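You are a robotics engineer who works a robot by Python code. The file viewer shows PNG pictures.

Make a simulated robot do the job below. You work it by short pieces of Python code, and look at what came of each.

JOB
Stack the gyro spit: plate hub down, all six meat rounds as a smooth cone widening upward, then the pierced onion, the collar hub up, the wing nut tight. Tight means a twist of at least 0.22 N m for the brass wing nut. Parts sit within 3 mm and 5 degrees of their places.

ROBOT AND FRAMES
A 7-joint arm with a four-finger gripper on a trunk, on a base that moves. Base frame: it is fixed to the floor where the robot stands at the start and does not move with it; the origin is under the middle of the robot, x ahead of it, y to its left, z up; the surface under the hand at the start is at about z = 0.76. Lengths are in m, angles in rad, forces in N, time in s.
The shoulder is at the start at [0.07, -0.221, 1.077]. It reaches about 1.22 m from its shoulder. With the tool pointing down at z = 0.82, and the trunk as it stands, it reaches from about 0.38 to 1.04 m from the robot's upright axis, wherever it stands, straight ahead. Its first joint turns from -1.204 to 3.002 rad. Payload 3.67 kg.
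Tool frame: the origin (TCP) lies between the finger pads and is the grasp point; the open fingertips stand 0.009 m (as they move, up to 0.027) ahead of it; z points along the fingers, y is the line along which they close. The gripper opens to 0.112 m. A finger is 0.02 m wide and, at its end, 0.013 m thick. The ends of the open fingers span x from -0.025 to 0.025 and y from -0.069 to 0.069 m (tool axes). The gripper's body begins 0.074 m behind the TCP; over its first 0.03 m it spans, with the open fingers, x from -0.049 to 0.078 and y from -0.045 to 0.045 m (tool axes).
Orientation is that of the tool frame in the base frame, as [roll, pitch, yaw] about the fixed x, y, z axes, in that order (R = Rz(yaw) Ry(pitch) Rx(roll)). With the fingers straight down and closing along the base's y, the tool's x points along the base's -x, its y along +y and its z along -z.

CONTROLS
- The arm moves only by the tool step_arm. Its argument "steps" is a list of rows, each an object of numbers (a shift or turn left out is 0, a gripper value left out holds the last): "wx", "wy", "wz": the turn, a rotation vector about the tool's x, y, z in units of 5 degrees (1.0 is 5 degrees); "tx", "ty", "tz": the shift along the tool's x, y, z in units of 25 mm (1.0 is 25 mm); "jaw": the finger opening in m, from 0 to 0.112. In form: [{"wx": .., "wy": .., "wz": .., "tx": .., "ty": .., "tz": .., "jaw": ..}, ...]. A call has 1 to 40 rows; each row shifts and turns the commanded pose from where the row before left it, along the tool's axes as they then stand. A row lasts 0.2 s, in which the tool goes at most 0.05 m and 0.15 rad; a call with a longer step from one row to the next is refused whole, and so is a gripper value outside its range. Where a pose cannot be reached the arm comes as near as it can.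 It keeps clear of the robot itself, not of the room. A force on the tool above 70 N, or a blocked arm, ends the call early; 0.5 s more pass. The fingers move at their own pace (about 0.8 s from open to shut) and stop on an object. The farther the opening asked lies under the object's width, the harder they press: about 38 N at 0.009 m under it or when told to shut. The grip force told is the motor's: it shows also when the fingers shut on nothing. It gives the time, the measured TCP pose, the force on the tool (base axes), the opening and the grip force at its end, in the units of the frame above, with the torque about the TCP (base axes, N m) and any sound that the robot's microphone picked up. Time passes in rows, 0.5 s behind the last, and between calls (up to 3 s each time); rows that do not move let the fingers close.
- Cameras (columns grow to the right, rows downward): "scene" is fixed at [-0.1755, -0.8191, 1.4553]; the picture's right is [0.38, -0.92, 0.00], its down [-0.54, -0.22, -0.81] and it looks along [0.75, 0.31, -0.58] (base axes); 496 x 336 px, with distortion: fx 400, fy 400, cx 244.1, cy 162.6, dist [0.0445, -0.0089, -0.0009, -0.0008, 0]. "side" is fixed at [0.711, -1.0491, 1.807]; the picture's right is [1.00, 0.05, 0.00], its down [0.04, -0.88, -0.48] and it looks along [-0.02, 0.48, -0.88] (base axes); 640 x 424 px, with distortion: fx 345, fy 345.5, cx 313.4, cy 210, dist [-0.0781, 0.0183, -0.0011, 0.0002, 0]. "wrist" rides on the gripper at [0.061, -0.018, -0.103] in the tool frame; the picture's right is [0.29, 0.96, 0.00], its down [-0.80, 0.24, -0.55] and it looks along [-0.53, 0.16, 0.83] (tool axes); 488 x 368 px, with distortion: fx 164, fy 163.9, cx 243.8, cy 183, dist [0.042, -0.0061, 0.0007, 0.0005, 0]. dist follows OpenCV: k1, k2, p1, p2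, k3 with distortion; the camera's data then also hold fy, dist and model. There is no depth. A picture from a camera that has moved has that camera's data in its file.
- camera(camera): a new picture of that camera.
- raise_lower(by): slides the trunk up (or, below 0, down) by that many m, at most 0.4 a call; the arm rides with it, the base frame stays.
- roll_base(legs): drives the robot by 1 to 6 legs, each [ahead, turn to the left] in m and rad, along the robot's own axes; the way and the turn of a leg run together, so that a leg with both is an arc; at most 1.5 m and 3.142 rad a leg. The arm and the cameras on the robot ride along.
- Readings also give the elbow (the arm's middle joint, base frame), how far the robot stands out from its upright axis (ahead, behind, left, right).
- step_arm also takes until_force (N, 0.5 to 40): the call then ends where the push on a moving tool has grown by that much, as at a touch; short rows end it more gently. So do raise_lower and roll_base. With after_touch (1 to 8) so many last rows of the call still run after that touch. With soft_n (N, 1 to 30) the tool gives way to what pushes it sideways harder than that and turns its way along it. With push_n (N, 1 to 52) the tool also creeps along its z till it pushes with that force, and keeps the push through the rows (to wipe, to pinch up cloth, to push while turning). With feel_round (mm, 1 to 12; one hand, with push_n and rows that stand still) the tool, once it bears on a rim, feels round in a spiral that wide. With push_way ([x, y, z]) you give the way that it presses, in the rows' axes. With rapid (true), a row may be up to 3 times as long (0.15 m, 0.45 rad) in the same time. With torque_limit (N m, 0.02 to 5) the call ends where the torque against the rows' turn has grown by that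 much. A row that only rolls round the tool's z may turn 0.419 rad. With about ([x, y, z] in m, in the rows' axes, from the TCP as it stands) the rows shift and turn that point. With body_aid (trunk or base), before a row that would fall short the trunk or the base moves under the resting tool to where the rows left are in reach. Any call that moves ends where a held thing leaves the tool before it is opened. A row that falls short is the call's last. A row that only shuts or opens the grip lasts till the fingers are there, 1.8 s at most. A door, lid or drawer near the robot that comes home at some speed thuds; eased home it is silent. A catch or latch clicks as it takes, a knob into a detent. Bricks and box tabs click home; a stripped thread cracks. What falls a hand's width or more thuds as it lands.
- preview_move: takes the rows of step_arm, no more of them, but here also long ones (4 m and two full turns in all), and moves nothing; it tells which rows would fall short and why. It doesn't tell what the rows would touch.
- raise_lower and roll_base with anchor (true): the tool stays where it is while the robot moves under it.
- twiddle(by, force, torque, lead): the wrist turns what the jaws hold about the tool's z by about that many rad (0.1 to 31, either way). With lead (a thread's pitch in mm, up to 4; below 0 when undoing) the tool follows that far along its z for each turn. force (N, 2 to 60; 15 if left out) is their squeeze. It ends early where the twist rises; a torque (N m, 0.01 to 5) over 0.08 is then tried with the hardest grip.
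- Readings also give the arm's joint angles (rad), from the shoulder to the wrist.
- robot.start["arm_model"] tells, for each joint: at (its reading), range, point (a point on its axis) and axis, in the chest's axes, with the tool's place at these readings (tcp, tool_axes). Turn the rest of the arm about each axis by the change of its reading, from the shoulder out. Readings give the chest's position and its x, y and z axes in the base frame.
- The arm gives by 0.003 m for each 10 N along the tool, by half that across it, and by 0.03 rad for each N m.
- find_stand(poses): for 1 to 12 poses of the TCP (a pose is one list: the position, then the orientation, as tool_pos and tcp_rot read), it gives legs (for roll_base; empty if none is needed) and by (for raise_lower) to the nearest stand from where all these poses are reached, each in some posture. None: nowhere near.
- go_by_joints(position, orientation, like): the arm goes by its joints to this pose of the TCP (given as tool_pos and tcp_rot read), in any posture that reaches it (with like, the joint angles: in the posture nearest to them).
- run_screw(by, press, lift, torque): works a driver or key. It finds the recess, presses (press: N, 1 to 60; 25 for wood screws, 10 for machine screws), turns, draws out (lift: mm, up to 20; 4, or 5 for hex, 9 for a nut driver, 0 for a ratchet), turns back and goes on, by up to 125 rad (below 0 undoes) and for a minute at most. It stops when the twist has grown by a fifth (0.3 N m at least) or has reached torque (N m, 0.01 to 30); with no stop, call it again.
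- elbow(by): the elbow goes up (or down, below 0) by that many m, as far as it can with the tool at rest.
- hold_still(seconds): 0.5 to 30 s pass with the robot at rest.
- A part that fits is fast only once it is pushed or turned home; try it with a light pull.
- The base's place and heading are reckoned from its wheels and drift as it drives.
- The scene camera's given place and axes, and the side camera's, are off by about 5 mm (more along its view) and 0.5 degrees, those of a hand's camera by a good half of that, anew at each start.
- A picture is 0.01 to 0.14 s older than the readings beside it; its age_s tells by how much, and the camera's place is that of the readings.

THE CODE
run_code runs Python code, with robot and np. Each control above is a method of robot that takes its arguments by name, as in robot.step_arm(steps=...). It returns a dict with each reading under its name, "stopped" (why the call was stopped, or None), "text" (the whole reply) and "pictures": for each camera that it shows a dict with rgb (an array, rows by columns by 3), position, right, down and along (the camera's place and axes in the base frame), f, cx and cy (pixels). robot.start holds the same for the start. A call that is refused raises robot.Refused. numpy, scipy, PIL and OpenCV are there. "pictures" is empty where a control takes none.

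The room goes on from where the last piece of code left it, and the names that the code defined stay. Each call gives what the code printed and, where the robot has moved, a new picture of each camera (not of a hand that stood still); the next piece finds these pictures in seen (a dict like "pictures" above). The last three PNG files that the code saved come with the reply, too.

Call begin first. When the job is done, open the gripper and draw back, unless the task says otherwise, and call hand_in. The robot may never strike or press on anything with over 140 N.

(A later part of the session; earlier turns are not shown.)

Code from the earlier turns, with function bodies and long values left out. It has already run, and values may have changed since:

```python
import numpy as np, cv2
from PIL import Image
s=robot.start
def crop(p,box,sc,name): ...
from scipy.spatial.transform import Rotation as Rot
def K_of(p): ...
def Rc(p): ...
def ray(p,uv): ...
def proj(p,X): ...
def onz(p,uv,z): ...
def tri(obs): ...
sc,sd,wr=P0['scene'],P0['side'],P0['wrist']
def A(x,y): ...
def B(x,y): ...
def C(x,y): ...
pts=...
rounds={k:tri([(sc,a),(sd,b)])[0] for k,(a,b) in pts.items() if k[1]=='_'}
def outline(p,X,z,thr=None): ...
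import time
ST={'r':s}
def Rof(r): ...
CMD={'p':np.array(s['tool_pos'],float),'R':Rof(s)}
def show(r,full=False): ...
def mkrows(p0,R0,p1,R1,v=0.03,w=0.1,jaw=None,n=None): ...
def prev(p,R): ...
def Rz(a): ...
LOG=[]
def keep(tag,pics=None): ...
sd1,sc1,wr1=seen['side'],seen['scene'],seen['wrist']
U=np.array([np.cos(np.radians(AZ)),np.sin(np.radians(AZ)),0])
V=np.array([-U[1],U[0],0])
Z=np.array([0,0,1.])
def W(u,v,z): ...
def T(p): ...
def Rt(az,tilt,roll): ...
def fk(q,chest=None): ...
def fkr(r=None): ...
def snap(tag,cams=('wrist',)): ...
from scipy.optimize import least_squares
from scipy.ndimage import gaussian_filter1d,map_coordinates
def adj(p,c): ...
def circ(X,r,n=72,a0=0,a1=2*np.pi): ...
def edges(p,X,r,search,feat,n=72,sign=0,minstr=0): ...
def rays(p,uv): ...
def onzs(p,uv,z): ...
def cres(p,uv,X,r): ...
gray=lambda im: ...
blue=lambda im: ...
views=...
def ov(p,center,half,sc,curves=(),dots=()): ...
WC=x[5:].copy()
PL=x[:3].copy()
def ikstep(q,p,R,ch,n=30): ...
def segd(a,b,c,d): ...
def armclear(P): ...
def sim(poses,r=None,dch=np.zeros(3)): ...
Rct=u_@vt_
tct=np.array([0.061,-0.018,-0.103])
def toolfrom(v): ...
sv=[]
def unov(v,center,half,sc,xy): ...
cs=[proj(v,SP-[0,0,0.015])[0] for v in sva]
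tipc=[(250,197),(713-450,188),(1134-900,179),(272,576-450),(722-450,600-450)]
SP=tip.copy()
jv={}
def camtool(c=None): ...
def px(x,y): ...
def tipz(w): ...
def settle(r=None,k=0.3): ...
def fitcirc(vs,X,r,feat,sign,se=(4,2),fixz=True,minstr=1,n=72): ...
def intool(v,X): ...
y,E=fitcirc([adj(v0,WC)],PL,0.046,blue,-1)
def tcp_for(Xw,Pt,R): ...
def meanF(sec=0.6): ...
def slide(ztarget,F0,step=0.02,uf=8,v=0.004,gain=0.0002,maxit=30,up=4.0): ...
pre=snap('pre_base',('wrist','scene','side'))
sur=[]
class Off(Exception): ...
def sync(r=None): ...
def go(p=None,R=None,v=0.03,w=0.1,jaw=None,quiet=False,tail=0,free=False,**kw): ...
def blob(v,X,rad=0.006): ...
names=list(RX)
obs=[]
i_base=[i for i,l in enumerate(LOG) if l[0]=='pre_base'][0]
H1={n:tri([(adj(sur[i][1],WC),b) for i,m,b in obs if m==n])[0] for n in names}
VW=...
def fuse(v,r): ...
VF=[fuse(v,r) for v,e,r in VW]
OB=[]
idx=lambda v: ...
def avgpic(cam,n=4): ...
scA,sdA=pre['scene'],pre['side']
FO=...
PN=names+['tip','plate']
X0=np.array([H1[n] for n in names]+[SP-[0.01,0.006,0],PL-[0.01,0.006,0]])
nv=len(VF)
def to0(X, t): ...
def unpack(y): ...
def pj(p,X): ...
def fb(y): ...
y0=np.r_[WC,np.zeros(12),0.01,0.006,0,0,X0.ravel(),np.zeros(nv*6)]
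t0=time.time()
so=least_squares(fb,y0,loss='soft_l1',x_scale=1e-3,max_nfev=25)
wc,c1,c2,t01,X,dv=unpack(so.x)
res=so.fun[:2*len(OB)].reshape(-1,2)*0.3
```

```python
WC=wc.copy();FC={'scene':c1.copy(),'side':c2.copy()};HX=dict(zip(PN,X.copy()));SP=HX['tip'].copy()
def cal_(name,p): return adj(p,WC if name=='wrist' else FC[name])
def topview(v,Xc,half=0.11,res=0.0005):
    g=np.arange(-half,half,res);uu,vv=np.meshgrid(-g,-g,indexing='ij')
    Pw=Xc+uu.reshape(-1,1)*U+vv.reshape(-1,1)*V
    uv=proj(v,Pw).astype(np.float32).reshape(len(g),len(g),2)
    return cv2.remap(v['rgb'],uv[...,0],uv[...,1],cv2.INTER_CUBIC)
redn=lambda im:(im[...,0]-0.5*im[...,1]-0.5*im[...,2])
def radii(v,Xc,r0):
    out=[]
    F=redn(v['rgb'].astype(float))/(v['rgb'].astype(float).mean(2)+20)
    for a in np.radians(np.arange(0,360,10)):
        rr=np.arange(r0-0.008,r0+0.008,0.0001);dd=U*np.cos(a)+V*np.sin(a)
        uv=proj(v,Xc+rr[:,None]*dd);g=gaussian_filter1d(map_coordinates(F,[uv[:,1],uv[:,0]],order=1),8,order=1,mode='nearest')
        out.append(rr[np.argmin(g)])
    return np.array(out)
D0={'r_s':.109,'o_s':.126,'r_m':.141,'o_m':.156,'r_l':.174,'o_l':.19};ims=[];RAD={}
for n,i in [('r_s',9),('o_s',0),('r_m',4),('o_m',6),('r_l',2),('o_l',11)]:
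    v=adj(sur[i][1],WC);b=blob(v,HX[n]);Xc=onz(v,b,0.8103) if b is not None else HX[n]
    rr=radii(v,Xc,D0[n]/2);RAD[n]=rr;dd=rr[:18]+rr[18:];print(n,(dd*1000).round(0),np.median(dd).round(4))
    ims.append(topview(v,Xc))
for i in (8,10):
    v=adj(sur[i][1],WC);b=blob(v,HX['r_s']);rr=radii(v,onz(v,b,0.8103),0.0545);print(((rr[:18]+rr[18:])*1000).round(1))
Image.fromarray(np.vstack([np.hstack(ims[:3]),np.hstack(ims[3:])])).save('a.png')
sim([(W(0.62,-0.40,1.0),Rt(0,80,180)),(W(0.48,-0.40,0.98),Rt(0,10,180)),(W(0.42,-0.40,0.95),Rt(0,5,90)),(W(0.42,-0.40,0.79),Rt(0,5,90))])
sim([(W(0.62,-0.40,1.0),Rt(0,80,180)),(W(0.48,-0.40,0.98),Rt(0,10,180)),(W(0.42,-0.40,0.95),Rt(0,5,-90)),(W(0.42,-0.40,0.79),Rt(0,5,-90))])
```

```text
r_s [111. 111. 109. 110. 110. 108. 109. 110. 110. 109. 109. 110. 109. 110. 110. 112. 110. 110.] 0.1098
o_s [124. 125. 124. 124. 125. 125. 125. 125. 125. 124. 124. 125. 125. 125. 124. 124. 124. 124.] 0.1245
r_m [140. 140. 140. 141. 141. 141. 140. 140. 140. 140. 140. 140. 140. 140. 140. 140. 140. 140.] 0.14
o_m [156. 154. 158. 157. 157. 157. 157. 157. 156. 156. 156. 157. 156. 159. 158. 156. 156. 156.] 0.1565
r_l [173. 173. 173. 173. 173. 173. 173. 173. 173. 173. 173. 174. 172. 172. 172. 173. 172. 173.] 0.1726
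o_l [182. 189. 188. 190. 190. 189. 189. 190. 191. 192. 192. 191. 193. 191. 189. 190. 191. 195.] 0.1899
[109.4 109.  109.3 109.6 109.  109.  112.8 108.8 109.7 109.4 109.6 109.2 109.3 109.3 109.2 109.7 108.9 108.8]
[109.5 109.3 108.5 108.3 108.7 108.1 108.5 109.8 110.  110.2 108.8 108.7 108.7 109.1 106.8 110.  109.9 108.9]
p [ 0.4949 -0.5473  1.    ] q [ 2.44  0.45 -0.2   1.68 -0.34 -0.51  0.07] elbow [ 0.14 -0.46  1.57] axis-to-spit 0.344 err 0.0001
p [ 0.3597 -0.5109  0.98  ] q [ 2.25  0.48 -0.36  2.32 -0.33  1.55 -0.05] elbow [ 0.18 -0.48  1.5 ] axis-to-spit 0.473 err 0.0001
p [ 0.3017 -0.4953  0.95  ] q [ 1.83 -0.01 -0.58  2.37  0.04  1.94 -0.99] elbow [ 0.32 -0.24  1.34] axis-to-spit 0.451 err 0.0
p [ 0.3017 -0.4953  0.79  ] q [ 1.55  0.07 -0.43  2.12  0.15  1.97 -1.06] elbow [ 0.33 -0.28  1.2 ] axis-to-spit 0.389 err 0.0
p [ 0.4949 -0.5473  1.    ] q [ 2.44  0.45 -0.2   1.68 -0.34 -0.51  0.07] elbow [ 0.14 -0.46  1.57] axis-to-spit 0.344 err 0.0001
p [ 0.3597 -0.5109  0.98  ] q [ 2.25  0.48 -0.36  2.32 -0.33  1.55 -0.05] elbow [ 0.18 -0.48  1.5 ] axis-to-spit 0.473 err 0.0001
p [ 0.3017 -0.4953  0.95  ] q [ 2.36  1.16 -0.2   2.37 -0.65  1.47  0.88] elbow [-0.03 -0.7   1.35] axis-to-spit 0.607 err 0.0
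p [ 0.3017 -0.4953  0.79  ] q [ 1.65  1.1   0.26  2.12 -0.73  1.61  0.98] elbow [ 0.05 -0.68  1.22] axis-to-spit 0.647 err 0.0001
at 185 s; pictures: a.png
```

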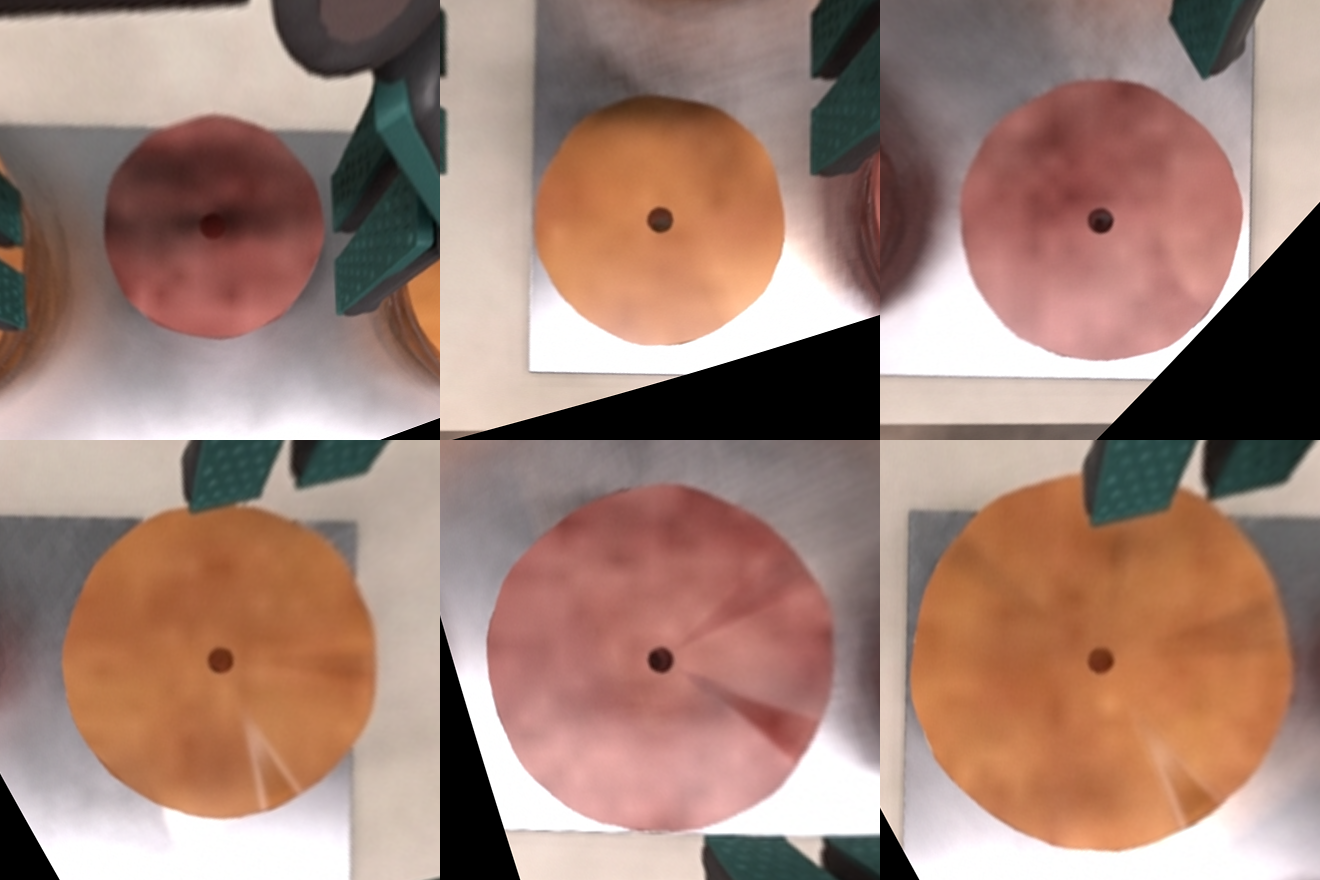

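```python
go(W(0.68,-0.40,1.20),Rt(0,80,180),quiet=True,free=True)
r=robot.raise_lower(by=-0.2);ST['r']=r;show(r);sync(r)
for roll in (90,-90):
    print(roll)
    sim([(W(0.55,-0.40,0.98),Rt(0,20,180)),(W(0.44,-0.40,0.95),Rt(0,5,roll)),(W(0.42,-0.26,0.79),Rt(0,5,roll)),(W(0.42,-0.66,0.79),Rt(0,5,roll)),(W(0.78,-0.66,0.8),Rt(0,12,roll)),(W(0.78,-0.29,0.8),Rt(0,12,roll)),(W(0.6,-0.29,1.12),Rt(0,0,roll)),(W(0.64,0.02,1.12),Rt(0,0,roll)),(W(0.64,0.02,0.85),Rt(0,0,roll))])
```

```text
t 191.2 pos [0.5526, -0.5598, 1.0013] rot [-3.139, 0.175, 2.878] F [-0.4, 0.4, -1.0] T [-0.04, 0.0, 0.02] w 0.1119 gf 0.1 stop None
90
p [ 0.4273 -0.5291  0.98  ] q [ 2.76  0.25 -0.49  2.27 -0.36  0.82  0.12] elbow [ 0.03 -0.37  1.48] axis-to-spit 0.453 err 0.0001
p [ 0.321  -0.5005  0.95  ] q [ 2.24 -0.19 -0.83  2.51 -0.23  1.67 -0.87] elbow [ 0.23 -0.15  1.33] axis-to-spit 0.492 err 0.0036
p [ 0.3381 -0.3601  0.79  ] q [ 2.01 -0.28 -0.38  2.48  0.27  1.77 -1.01] elbow [ 0.28 -0.09  1.21] axis-to-spit 0.415 err 0.0138
p [ 0.2342 -0.7464  0.79  ] q [ 1.73  0.3  -1.    2.1  -0.25  1.99 -0.73] elbow [ 0.29 -0.41  1.09] axis-to-spit 0.374 err 0.0
p [ 0.5819 -0.8399  0.8   ] q [ 1.73  0.24 -1.    1.38 -0.31  1.17 -0.52] elbow [ 0.3  -0.37  1.09] axis-to-spit 0.42 err 0.0
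p [ 0.6779 -0.4826  0.8   ] q [ 1.83 -0.33 -0.83  1.7   0.02  0.96 -0.67] elbow [ 0.3  -0.08  1.14] axis-to-spit 0.285 err 0.0
p [ 0.5041 -0.4359  1.12  ] q [ 2.53 -0.4  -0.69  2.21 -0.17  1.08 -0.82] elbow [ 0.11 -0.04  1.41] axis-to-spit 0.298 err 0.0005
p [ 0.6232 -0.1469  1.12  ] q [ 2.68 -0.4  -0.03  1.96  0.56  0.8  -1.58] elbow [ 0.06 -0.02  1.44] axis-to-spit 0.28 err 0.0001
p [ 0.6232 -0.1469  0.85  ] q [ 2.21 -0.4  -0.05  1.91  0.58  1.2  -1.49] elbow [ 0.22 -0.02  1.29] axis-to-spit 0.274 err 0.0001
-90
p [ 0.4273 -0.5291  0.98  ] q [ 2.76  0.25 -0.49  2.27 -0.36  0.82  0.12] elbow [ 0.03 -0.37  1.48] axis-to-spit 0.453 err 0.0001
p [ 0.321  -0.5005  0.95  ] q [ 2.97  0.79 -0.49  2.51 -0.38  1.23  1.05] elbow [-0.1  -0.6   1.37] axis-to-spit 0.56 err 0.0039
p [ 0.3381 -0.3601  0.79  ] q [ 2.11  0.89  0.2   2.48 -0.34  1.72  0.85] elbow [ 0.11 -0.62  1.17] axis-to-spit 0.567 err 0.0147
p [ 0.2342 -0.7464  0.79  ] q [ 2.74  0.94 -0.92  2.1  -0.94  1.34  1.52] elbow [-0.06 -0.66  1.28] axis-to-spit 0.59 err 0.0001
p [ 0.5819 -0.8399  0.8   ] q [ 2.24  0.93 -0.14  1.38 -0.81  0.66  1.69] elbow [ 0.07 -0.64  1.19] axis-to-spit 0.691 err 0.0
p [ 0.6779 -0.4826  0.8   ] q [ 2.15  0.47  0.04  1.7  -0.07  0.93  1.31] elbow [ 0.22 -0.46  1.26] axis-to-spit 0.335 err 0.0
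p [ 0.5041 -0.4359  1.12  ] q [ 2.87  0.42 -0.12  2.21  0.01  0.99  1.2 ] elbow [-0.03 -0.44  1.48] axis-to-spit 0.344 err 0.0
p [ 0.6232 -0.1469  1.12  ] q [ 2.63 -0.    0.27  1.96  0.58  1.04  1.1 ] elbow [ 0.1  -0.21  1.47] axis-to-spit 0.28 err 0.0
p [ 0.6232 -0.1469  0.85  ] q [ 2.18 -0.06  0.22  1.91  0.44  1.38  1.33] elbow [ 0.26 -0.18  1.3 ] axis-to-spit 0.274 err 0.0
at 191 s; pictures: scene, wrist, side
```

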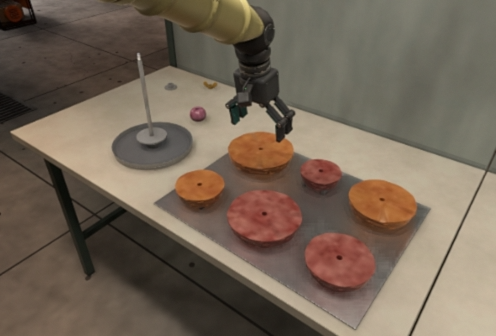

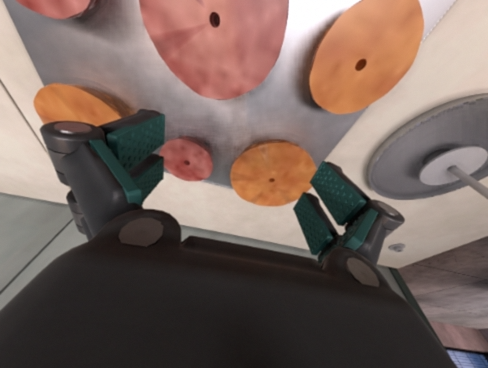

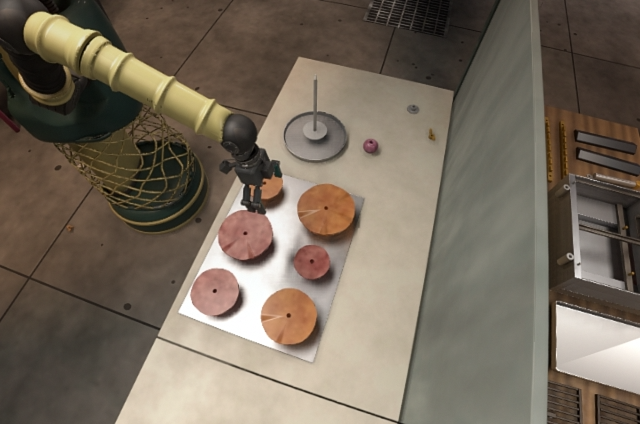

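```python
go(W(0.56,-0.48,0.99),Rt(0,25,180),quiet=True,free=True,w=0.13)
go(W(0.46,-0.52,0.95),Rt(0,5,-90),quiet=True,free=True,w=0.13,jaw=0.06);print(ST['r']['joint angles'],ST['r']['elbow'])
go(W(0.43,-0.54,0.90),Rt(0,0,-90),quiet=True,free=True)
go(W(0.43,-0.54,0.80),Rt(0,0,-90),v=0.015,tail=2,free=True);print(ST['r']['joint angles'],ST['r']['elbow'])
low=[snap('low',('wrist','scene','side'))]
def frontview(v,org,right,half_w,z0,z1,res=0.0004):
    """picture mapped on an upright plane through org"""
    a=np.arange(-half_w,half_w,res);zz=np.arange(z1,z0,-res);aa,z2=np.meshgrid(a,zz)
    Pw=np.r_[org[:2],0]+aa.reshape(-1,1)*right+z2.reshape(-1,1)*Z
    uv=proj(v,Pw).astype(np.float32).reshape(*aa.shape,2)
    im=cv2.remap(v['rgb'],uv[...,0],uv[...,1],cv2.INTER_CUBIC)
    im=(255*(im/255.)**0.7).astype(np.uint8)
    for z in np.arange(np.ceil(z0*100)/100,z1,0.01):
        y=int(round((z1-z)/res));cv2.line(im,(0,y),(12,y),(255,255,0),1);cv2.putText(im,'%.2f'%z,(14,y+4),0,0.35,(255,255,0),1)
    for t in np.arange(-0.2,0.2,0.01):
        xx=int(round((t+half_w)/res));cv2.line(im,(xx,im.shape[0]-(12 if abs(t*20-round(t*20))<1e-3 else 5)),(xx,im.shape[0]),(255,255,0),1)
    return im
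v=cal_('wrist',low[0]['wrist'])
Image.fromarray(frontview(v,W(0.56,-0.46,0),-V,0.28,0.72,0.85)).save('a.png')
```

```text
[2.965, 0.668, -0.754, 2.354, -0.656, 1.147, 1.414] [-0.0952, -0.5635, 1.4098]
t 200.5 pos [0.2758, -0.6339, 0.7993] rot [1.569, 0.0, 1.31] F [-0.3, -0.1, -0.7] T [0.0, -0.04, -0.01] w 0.0599 gf 0.0 stop None
   | mean force: [-0.19, -0.09, -0.11]
   | joints allow a turn about the tool's z of: [1.745, -5.236]
   err mm [ 0.8 -0.8 -0.7] deg [-0.03 -0.1   0.11]
[2.506, 0.838, -0.658, 2.265, -0.745, 1.585, 1.407] [0.028, -0.6245, 1.2778]
at 201 s; pictures: scene, wrist, side, a.png
```

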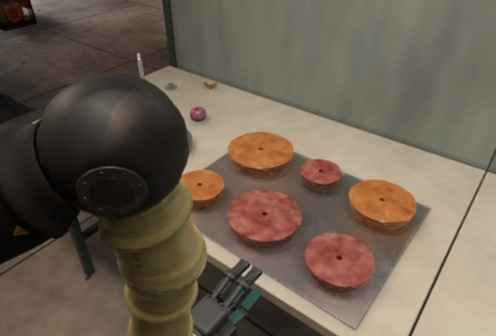

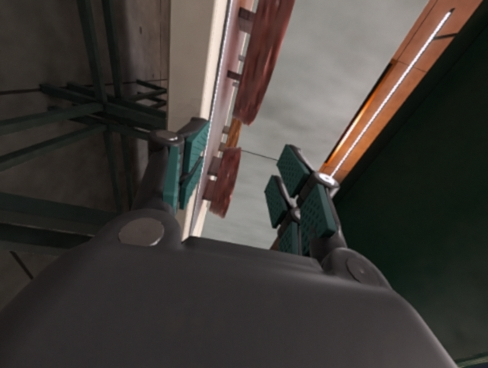

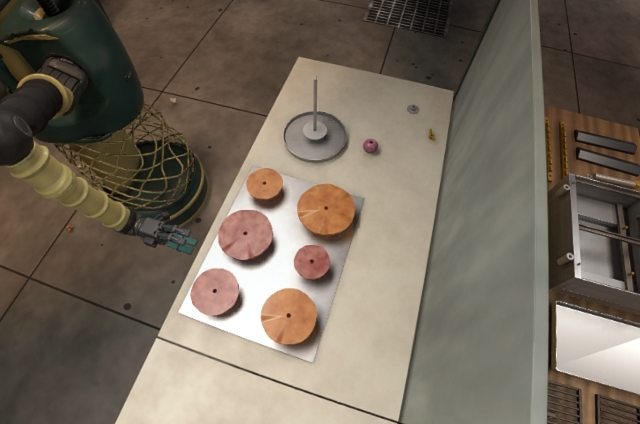

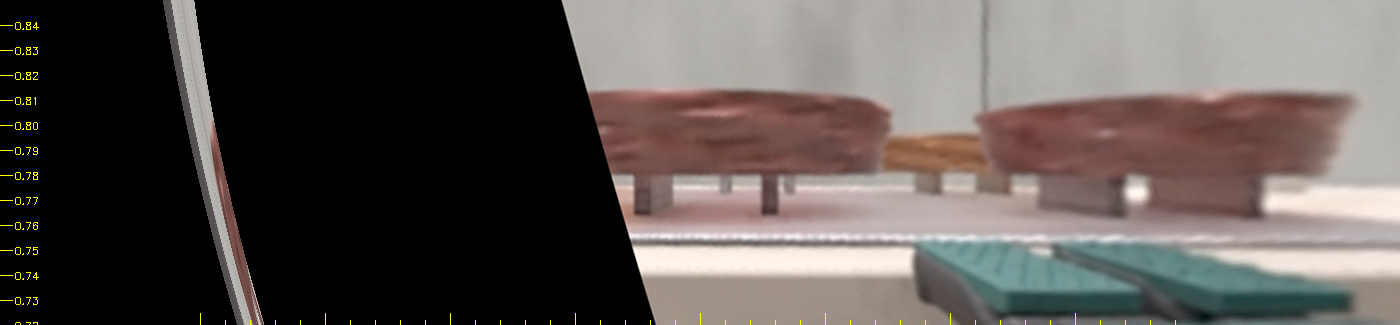

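```python
for u_,v_,az in [(0.44,-0.68,15),(0.44,-0.46,15),(0.45,-0.30,15)]:
    go(W(u_,v_,0.803),Rt(az,0,-90),v=0.025,tail=2,free=True,quiet=True);print(ST['r']['joint angles'],ST['r']['elbow'])
    low.append(snap('low',('wrist','scene','side')))
ims=[frontview(cal_('wrist',l['wrist']),W(0.565,vv,0),-V,0.2,0.745,0.83,res=0.0003) for l,vv in zip(low,[-0.56,-0.66,-0.46,-0.28])]
Image.fromarray(np.vstack(ims)).save('a.png');print(ims[0].shape)
```

```text
[2.498, 0.862, -0.899, 1.93, -1.143, 1.573, 1.785] [0.0164, -0.6334, 1.2705]
[2.457, 0.794, -0.581, 2.274, -0.934, 1.552, 1.401] [0.0511, -0.6077, 1.2783]
[2.299, 0.75, -0.18, 2.389, -0.674, 1.581, 1.148] [0.1124, -0.5813, 1.2515]
(284, 1334, 3)
at 208 s; pictures: scene, wrist, side, a.png
```

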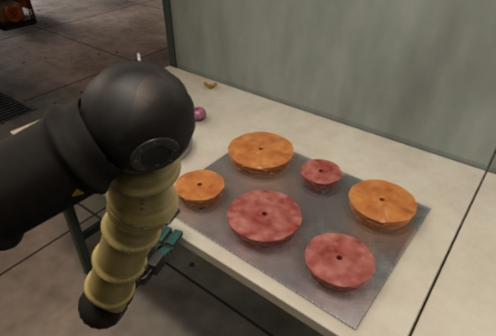

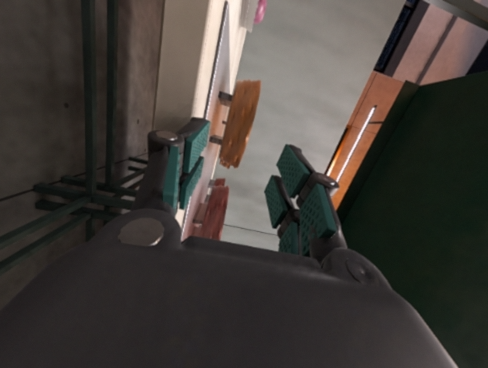

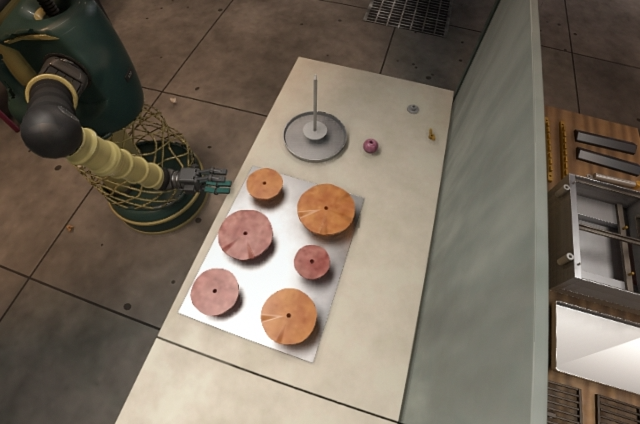

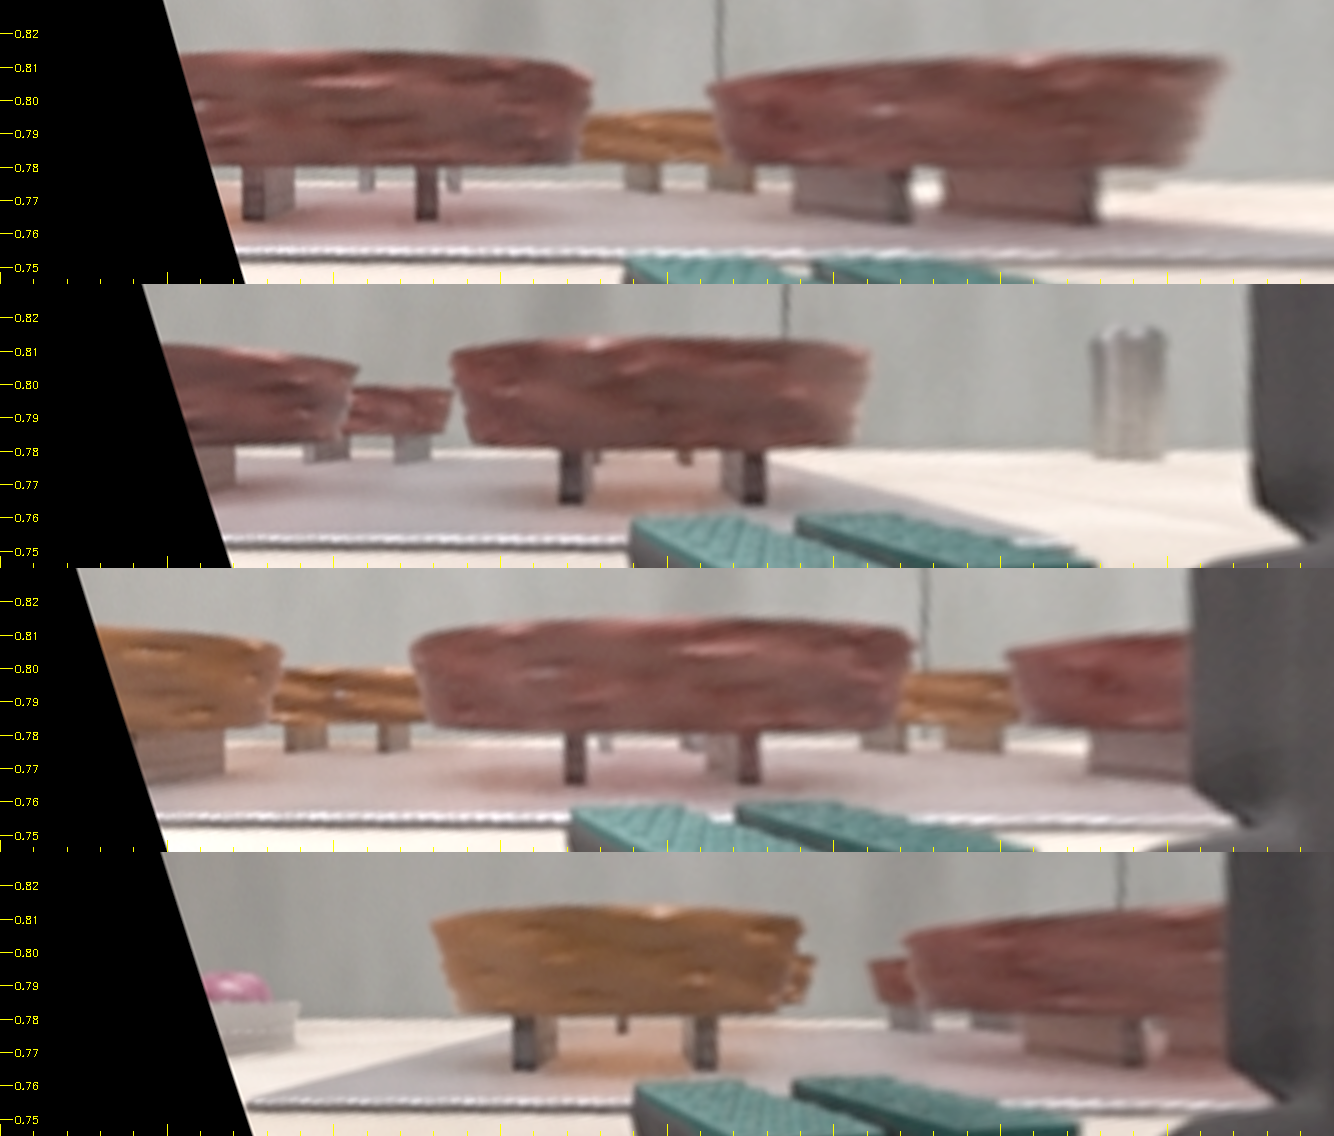

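```python
LV=[cal_('wrist',l['wrist']) for l in low];vc=[-0.56,-0.66,-0.46,-0.28]
def lp(i,x,y):
    P=W(0.565,vc[i]+0.2-x*0.0003,0.83-(y-284*i)*0.0003);return LV[i],proj(LV[i],P)[0]
for nm,oo in {'r_l left front':[(0,253,219),(2,575,784)],'r_l right front':[(0,427,219),(2,750,784),(3,1135,1066)],'r_m left front':[(0,900,222),(1,571,503)],'r_m right':[(0,1090,222),(1,753,503)],
 'r_m left rear':[(0,793,208),(2,1090,772)],'r_s l front':[(0,367,191),(1,309,462),(2,604,752)],'o_m l front':[(0,656,192),(2,900,752)]}.items():
    X_,e=tri([lp(*o) for o in oo]);print(nm,T(X_),e)
ct=camtool();ims=[]
for j in (0.112,0.05,0.03):
    yy,zz=np.meshgrid(np.arange(-0.09,0.09,0.00025),np.arange(0.035,-0.095,-0.00025))
    Pw=np.c_[np.full(yy.size,0.025),yy.ravel(),zz.ravel()];uv=proj(ct,Pw).astype(np.float32).reshape(*yy.shape,2)
    im=cv2.remap(jv[j][0]['wrist']['rgb'],uv[...,0],uv[...,1],cv2.INTER_CUBIC);im=(255*(im/255.)**0.7).astype(np.uint8)
    for y_ in np.arange(-0.08,0.081,0.01):
        for z_ in np.arange(0.03,-0.091,-0.01): cv2.circle(im,(int(round((y_+0.09)/0.00025)),int(round((0.035-z_)/0.00025))),2 if abs(y_)<1e-6 or abs(z_)<1e-6 else 1,(255,255,0),-1)
    ims.append(im)
Image.fromarray(np.vstack([np.hstack(ims[:2]),np.hstack([ims[2],ims[2]*0])])).save('a.png')
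```

```text
r_l left front [ 0.5812 -0.4329  0.7634] [0.0004, 0.0004]
r_l right front [ 0.6742 -0.4996  0.7557] [0.0077, 0.0119, 0.0046]
r_m left front [ 0.567  -0.6312  0.7637] [0.0004, 0.0004]
r_m right [ 0.5635 -0.6857  0.764 ] [0.0005, 0.0005]
r_m left rear [ 0.6275 -0.6291  0.7639] [0.0003, 0.0003]
r_s l front [ 0.8111 -0.4581  0.7633] [0.0021, 0.0012, 0.0015]
o_m l front [ 0.81   -0.6364  0.7625] [0.0007, 0.0007]
at 208 s; pictures: a.png
```

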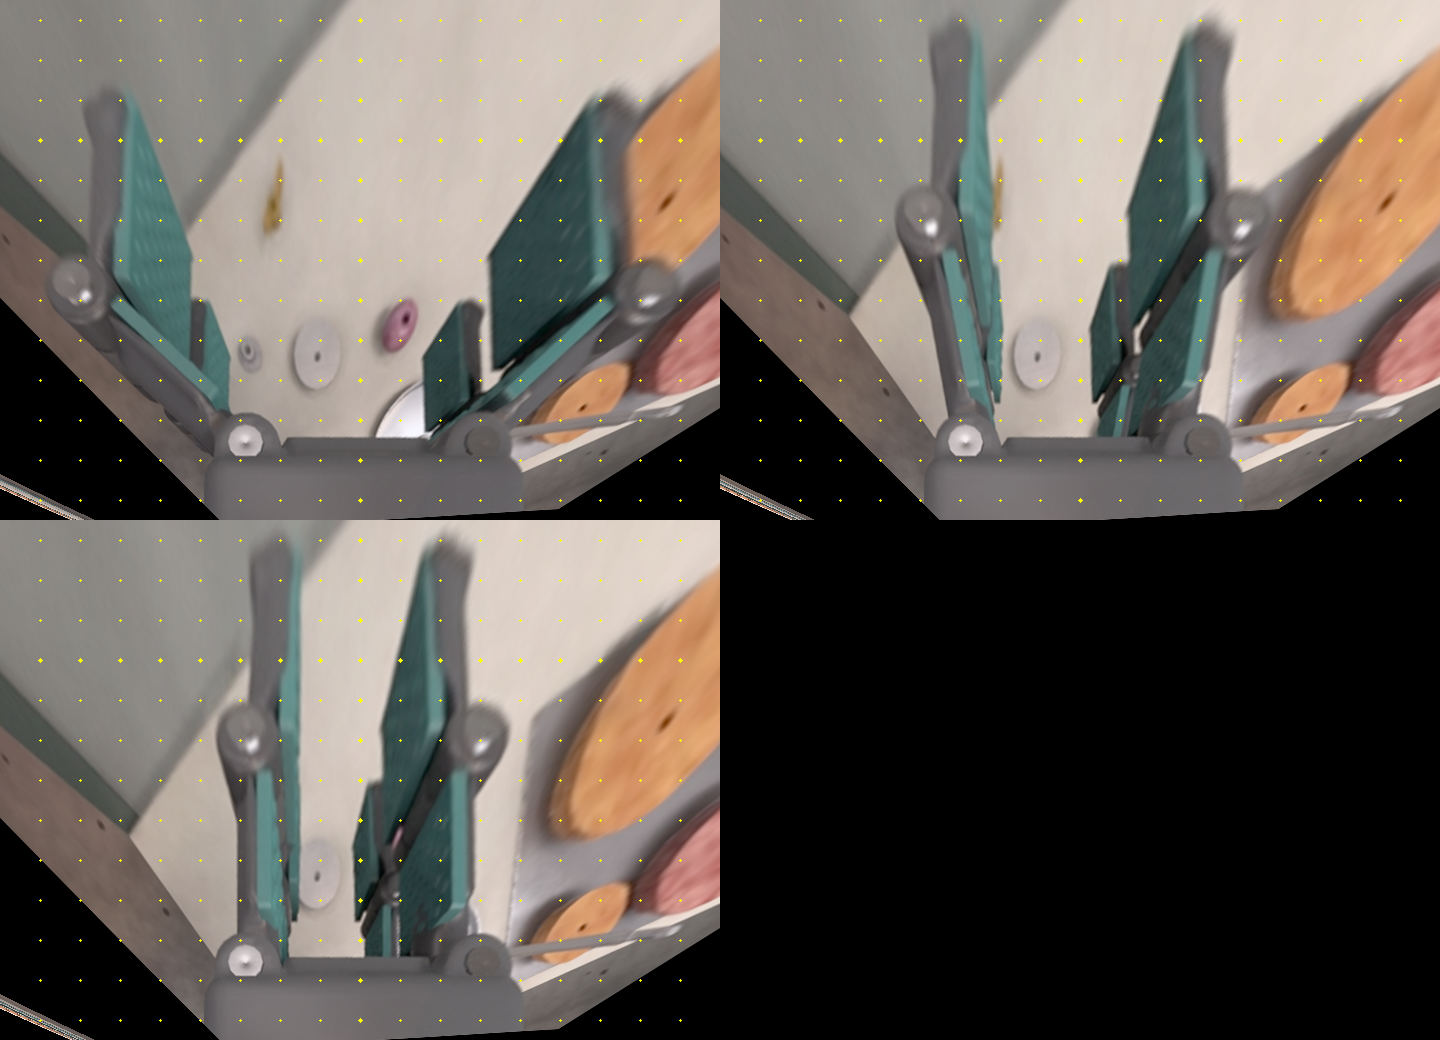

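```python
go(W(0.45,-0.36,0.97),Rt(15,5,-90),v=0.025,free=True,quiet=True)
for az in (15,30):
    print(az)
    R1=Rt(az,30,0);R2=Rt(55,30,0)
    sim([(W(0.65,-0.5,1.0),Rt(az,20,-45)),(HX['r_s']+[0,0,0.1]-R1[:,2]*0.05,R1),(HX['r_s'],R1),(HX['r_s']+[0,0,0.32],R1),(SP+[0,0,0.07],R2),(SP-[0,0,0.23],R2)])
```

```text
15
p [ 0.4979 -0.6516  1.    ] q [ 2.95  0.81 -0.4   1.89 -0.97  0.35  2.45] elbow [-0.09 -0.61  1.36] axis-to-spit 0.611 err 0.0001
p [ 0.6439 -0.6881  0.9353] q [ 2.5   0.97  0.14  1.46 -0.68 -0.06  2.84] elbow [ 0.02 -0.65  1.24] axis-to-spit 0.571 err 0.0
p [ 0.6872 -0.6881  0.8103] q [ 2.11  1.01  0.44  1.32 -0.72  0.01  2.78] elbow [ 0.07 -0.66  1.15] axis-to-spit 0.555 err 0.0
p [ 0.6872 -0.6881  1.1303] q [ 2.57  0.87  0.25  1.24 -0.64 -0.37  2.87] elbow [ 0.02 -0.61  1.3 ] axis-to-spit 0.555 err 0.0
p [ 0.6739 -0.1621  1.135 ] q [ 2.42  0.65  0.71  1.6  -0.58 -0.32  2.75] elbow [ 0.11 -0.52  1.33] axis-to-spit 0.264 err 0.0
p [ 0.6739 -0.1621  0.835 ] q [ 2.04  0.68  0.7   1.68 -0.69  0.05  2.63] elbow [ 0.2  -0.53  1.19] axis-to-spit 0.192 err 0.0
30
p [ 0.4979 -0.6516  1.    ] q [ 2.83  0.69 -0.5   1.78 -1.62  0.65  3.  ] elbow [-0.04 -0.57  1.39] axis-to-spit 0.626 err 0.0227
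p [ 0.6454 -0.6993  0.9353] q [ 2.3   0.45 -0.54  1.32 -1.57  0.87  3.  ] elbow [ 0.17 -0.47  1.31] axis-to-spit 0.584 err 0.3766
p [ 0.6872 -0.6881  0.8103] q [ 2.11  0.56 -0.31  1.19 -1.57  0.75  3.  ] elbow [ 0.2  -0.51  1.22] axis-to-spit 0.565 err 0.3642
p [ 0.6872 -0.6881  1.1303] q [ 2.31  0.26 -0.81  1.11 -1.57  1.07  3.  ] elbow [ 0.19 -0.38  1.34] axis-to-spit 0.552 err 0.4965
p [ 0.6739 -0.1621  1.135 ] q [ 2.6  -0.12 -0.25  1.6  -1.57  0.85  3.  ] elbow [ 0.11 -0.17  1.45] axis-to-spit 0.263 err 0.4822
p [ 0.6739 -0.1621  0.835 ] q [ 2.06  0.66  0.65  1.68 -1.02  0.07  2.99] elbow [ 0.2  -0.52  1.2 ] axis-to-spit 0.192 err 0.4041
at 210 s; pictures: scene, wrist, side
```

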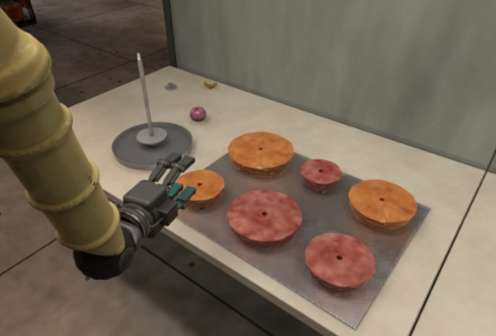

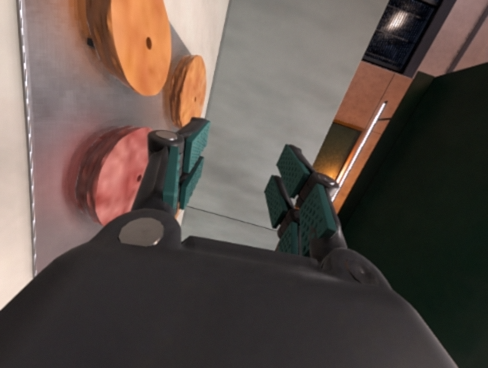

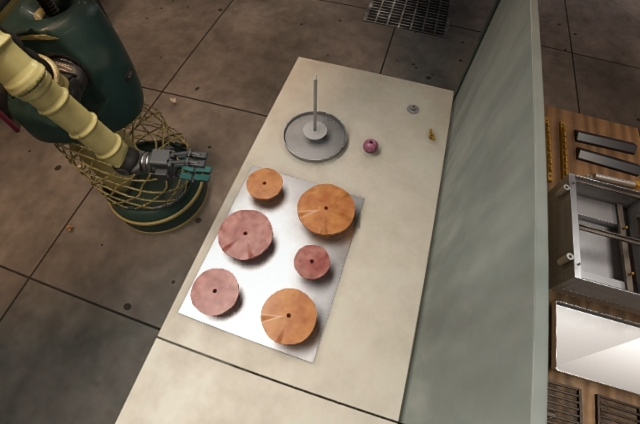

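```python
def prevs(poses):
    rows=[];p0,R0=CMD['p'],CMD['R']
    for p,R in poses:
        rows+=mkrows(p0,R0,p,R,0.2,0.6);p0,R0=np.array(p,float),R
    r=robot.preview_move(steps=rows);print(len(rows),'rows:',r['text'])
for az,az2 in ((0,20),(-10,10)):
    print(az)
    R1=Rt(az,30,0);R2=Rt(az2,30,0)
    ps=[(W(0.65,-0.5,1.0),Rt(az,20,-45)),(HX['r_s']+[0,0,0.1]-R1[:,2]*0.05,R1),(HX['r_s'],R1),(HX['r_s']+[0,0,0.32],R1),(SP+[0,0,0.07],R2),(SP-[0,0,0.23],R2)]
    sim(ps);prevs(ps)
```

```text
0
p [ 0.4979 -0.6516  1.    ] q [ 2.85  0.62 -0.41  1.96 -0.35  0.51  2.15] elbow [-0.04 -0.54  1.42] axis-to-spit 0.576 err 0.0
p [ 0.6454 -0.6769  0.9353] q [ 2.5   0.7  -0.09  1.55  0.08  0.2   2.51] elbow [ 0.07 -0.56  1.32] axis-to-spit 0.512 err 0.0
p [ 0.6872 -0.6881  0.8103] q [ 2.21  0.79  0.12  1.39 -0.01  0.26  2.51] elbow [ 0.13 -0.59  1.22] axis-to-spit 0.506 err 0.0
p [ 0.6872 -0.6881  1.1303] q [ 2.59  0.49 -0.22  1.32  0.2  -0.14  2.6 ] elbow [ 0.08 -0.48  1.4 ] axis-to-spit 0.506 err 0.0
p [ 0.6739 -0.1621  1.135 ] q [2.7  0.01 0.1  1.72 0.35 0.07 2.74] elbow [ 0.07 -0.23  1.48] axis-to-spit 0.264 err 0.0
p [ 0.6739 -0.1621  0.835 ] q [2.28 0.15 0.23 1.8  0.16 0.56 2.74] elbow [ 0.23 -0.3   1.34] axis-to-spit 0.192 err 0.0
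12 rows: every row is in reach
-10
p [ 0.4979 -0.6516  1.    ] q [ 2.79  0.54 -0.38  1.99 -0.02  0.59  2.02] elbow [-0.01 -0.5   1.43] axis-to-spit 0.542 err 0.0
p [ 0.648  -0.6698  0.9353] q [ 2.48  0.61 -0.11  1.57  0.46  0.32  2.33] elbow [ 0.1  -0.52  1.34] axis-to-spit 0.471 err 0.0
p [ 0.6872 -0.6881  0.8103] q [2.2  0.71 0.08 1.41 0.33 0.38 2.37] elbow [ 0.15 -0.56  1.23] axis-to-spit 0.471 err 0.0
p [ 0.6872 -0.6881  1.1303] q [ 2.53  0.29 -0.42  1.34  0.73 -0.11  2.4 ] elbow [ 0.12 -0.38  1.41] axis-to-spit 0.473 err 0.0
p [ 0.6739 -0.1621  1.135 ] q [ 2.7  -0.17 -0.    1.71  0.86  0.07  2.5 ] elbow [ 0.06 -0.14  1.48] axis-to-spit 0.263 err 0.0
p [ 0.6739 -0.1621  0.835 ] q [2.27 0.11 0.26 1.79 0.47 0.64 2.6 ] elbow [ 0.23 -0.27  1.33] axis-to-spit 0.192 err 0.0
12 rows: every row is in reach
at 210 s; pictures: scene, wrist, side
```

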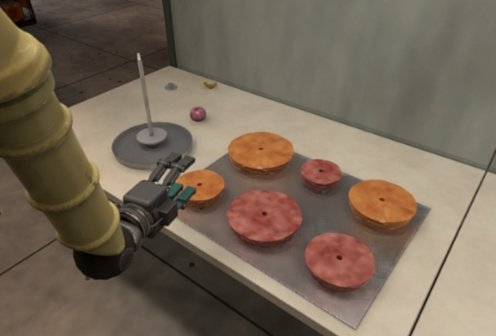

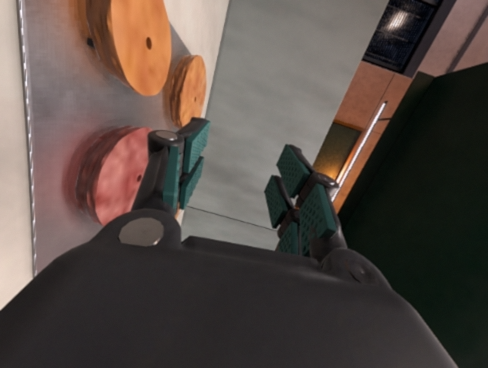

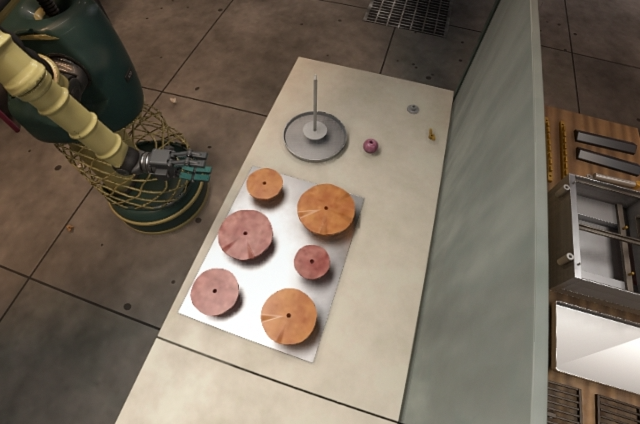

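```python
R1=Rt(0,30,0);R2=Rt(10,30,0)
go(W(0.55,-0.2,1.10),Rt(5,20,-45),free=True,quiet=True,jaw=0.112)
def hd(R): z=R[:,2].copy();z[2]=0;return z/np.linalg.norm(z)
h2=hd(R2);l2=np.cross(Z,h2);sv2=[]
for a,b,c in [(-0.06,-0.05,0.02),(-0.05,-0.035,-0.04),(-0.05,0.06,-0.04),(-0.02,0.0,-0.04),(-0.05,0.0,0.02)]:
    p=SP+h2*a+l2*b+Z*c
    r=go(p,R2,tail=2,quiet=True,v=0.02,free=True);v=snap('spit')['wrist'];sv2.append(cal_('wrist',fuse(v,r)))
    print(((r['tool_pos']-p)*1000).round(1),r['joint angles'])
cs2=[proj(v,SP-[0,0,0.015])[0] for v in sv2]
ims=[ov(v,c,45,5,dots=[proj(v,SP)],curves=[proj(v,circ(SP,0.0025))]) for v,c in zip(sv2,cs2)];ims.append(ims[0]*0)
Image.fromarray(np.vstack([np.hstack(ims[:3]),np.hstack(ims[3:])])).save('a.png')
```

```text
[-0.1  0.7 -0.9] [2.742, 0.07, 0.127, 1.927, 0.733, 0.318, 2.416]
[ 1.2 -0.1  1.1] [2.632, 0.12, 0.194, 1.927, 0.677, 0.436, 2.435]
[ 0.5 -0.3 -0.6] [2.621, -0.058, 0.239, 1.874, 0.838, 0.424, 2.454]
[-1.4  0.8  0.5] [2.59, 0.04, 0.194, 1.836, 0.747, 0.394, 2.431]
[-1.4  0.1  1. ] [2.721, -0.016, 0.154, 1.881, 0.843, 0.3, 2.396]
at 221 s; pictures: scene, wrist, side, a.png
```

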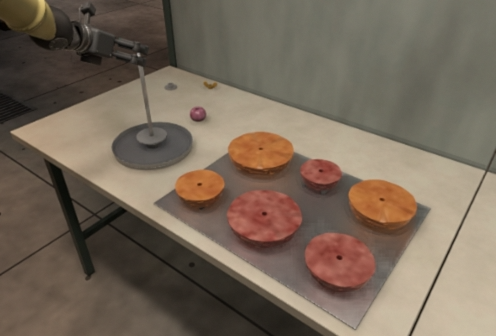

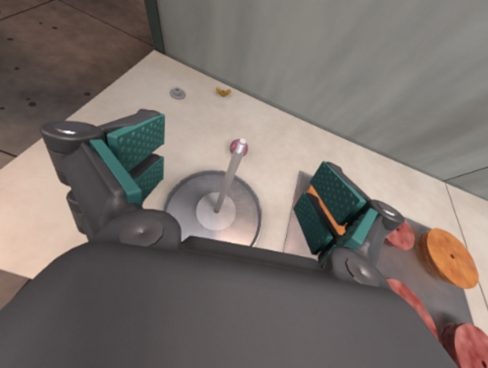

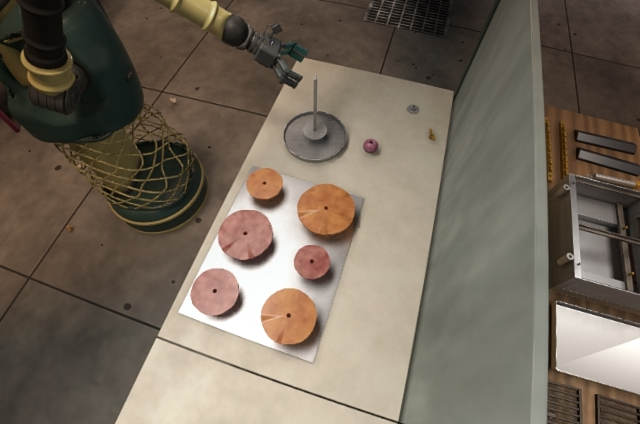

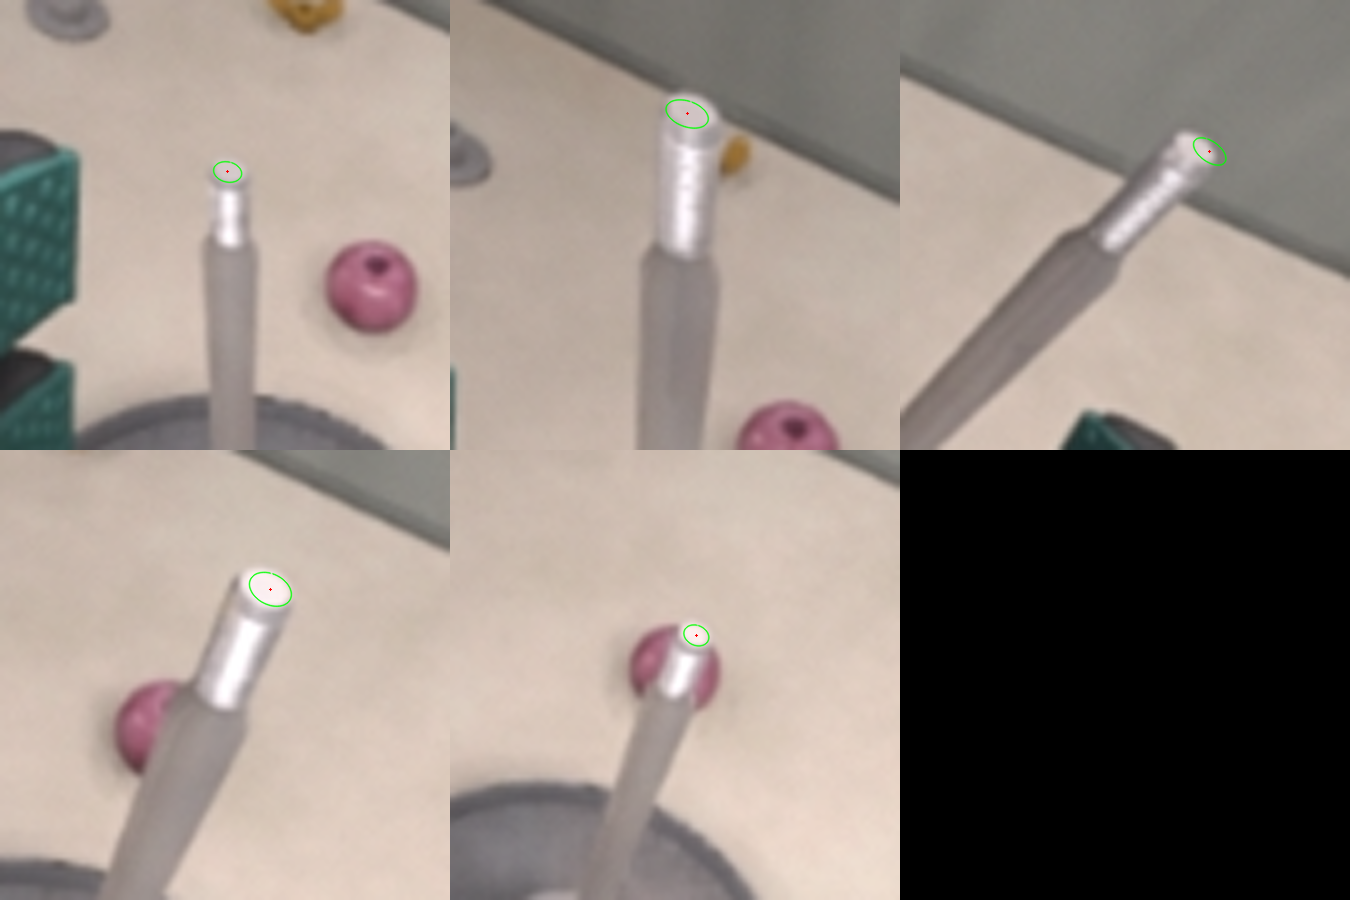

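```python
tc=[(229,171),(692-450,111),(1199-900,146),(268,587-450),(694-450,635-450)]
t2,e=tri([(v,unov(v,c,45,5,xy)) for v,c,xy in zip(sv2,cs2,tc)]);print(t2,e,SP)
SP=(SP+2*t2)/3;print(SP)
go(SP-h2*0.09+Z*0.06,R2,quiet=True,free=True)
go(W(0.68,-0.35,1.08),R1,quiet=True,free=True)
G1=HX['r_s']+R1[:,2]*0.008
go(G1-R1[:,2]*0.085+Z*0.05,R1,quiet=True,free=True)
r=go(G1-R1[:,2]*0.07,R1,v=0.012,tail=2,free=True);print(r['joint angles'])
d=snap('rs_pre',('wrist','scene','side'))
def rim_in_tool(v_raw,r,Xc,r0):
    v=cal_('wrist',fuse(v_raw,r));b=blob(v,Xc);Xh=onz(v,b,Xc[2]);rr=radii(v,Xh,r0)
    a=np.radians(np.arange(0,360,10));Pw=Xh+rr[:,None]*(np.cos(a)[:,None]*U+np.sin(a)[:,None]*V)
    p,R=toolfrom(fuse(v_raw,r));return v,Xh,Pw,(Pw-p)@R,R.T@(Xh-p)
v,Xh,Pw,Ptool,ht=rim_in_tool(d['wrist'],r,HX['r_s'],0.0545);print(Xh,ht*1000);print((Ptool[[7,8,9,10,11,25,26,27,28,29]]*1000).round(1))
Image.fromarray(ov(v,(244,160),130,4,dots=[proj(v,Pw),proj(v,Xh)])).save('a.png')
```

```text
[ 0.6755 -0.1622  1.0639] [0.0002, 0.0006, 0.0005, 0.0001, 0.0006] [ 0.6739 -0.1621  1.065 ]
[ 0.675  -0.1622  1.0642]
t 228.8 pos [0.6361, -0.6733, 0.8408] rot [3.127, -1.047, -0.249] F [0.4, 0.6, 0.6] T [-0.01, 0.05, 0.02] w 0.112 gf 0.1 stop None
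   | mean force: [-0.02, -0.3, -0.52]
   | joints allow a turn about the tool's z of: [1.745, -6.283]
   err mm [ 0.8  0.9 -0.5] deg [-0.4   0.12  0.06]
[2.365, 0.887, 0.106, 1.564, 0.201, 0.323, 2.187]
[ 0.6887 -0.6876  0.8103] [ 0.4219 -0.1572 62.4279]
[[ 10.4 -53.1  79. ]
 [  5.6 -54.5  70.6]
 [  0.8 -55.4  62.3]
 [ -4.  -54.6  54. ]
 [ -8.6 -51.9  46. ]
 [ -9.3  51.3  46.3]
 [ -4.8  55.1  54.1]
 [  0.1  55.9  62.5]
 [  4.9  54.3  70.9]
 [  9.5  51.8  78.9]]
at 229 s; pictures: scene, wrist, side, a.png
```

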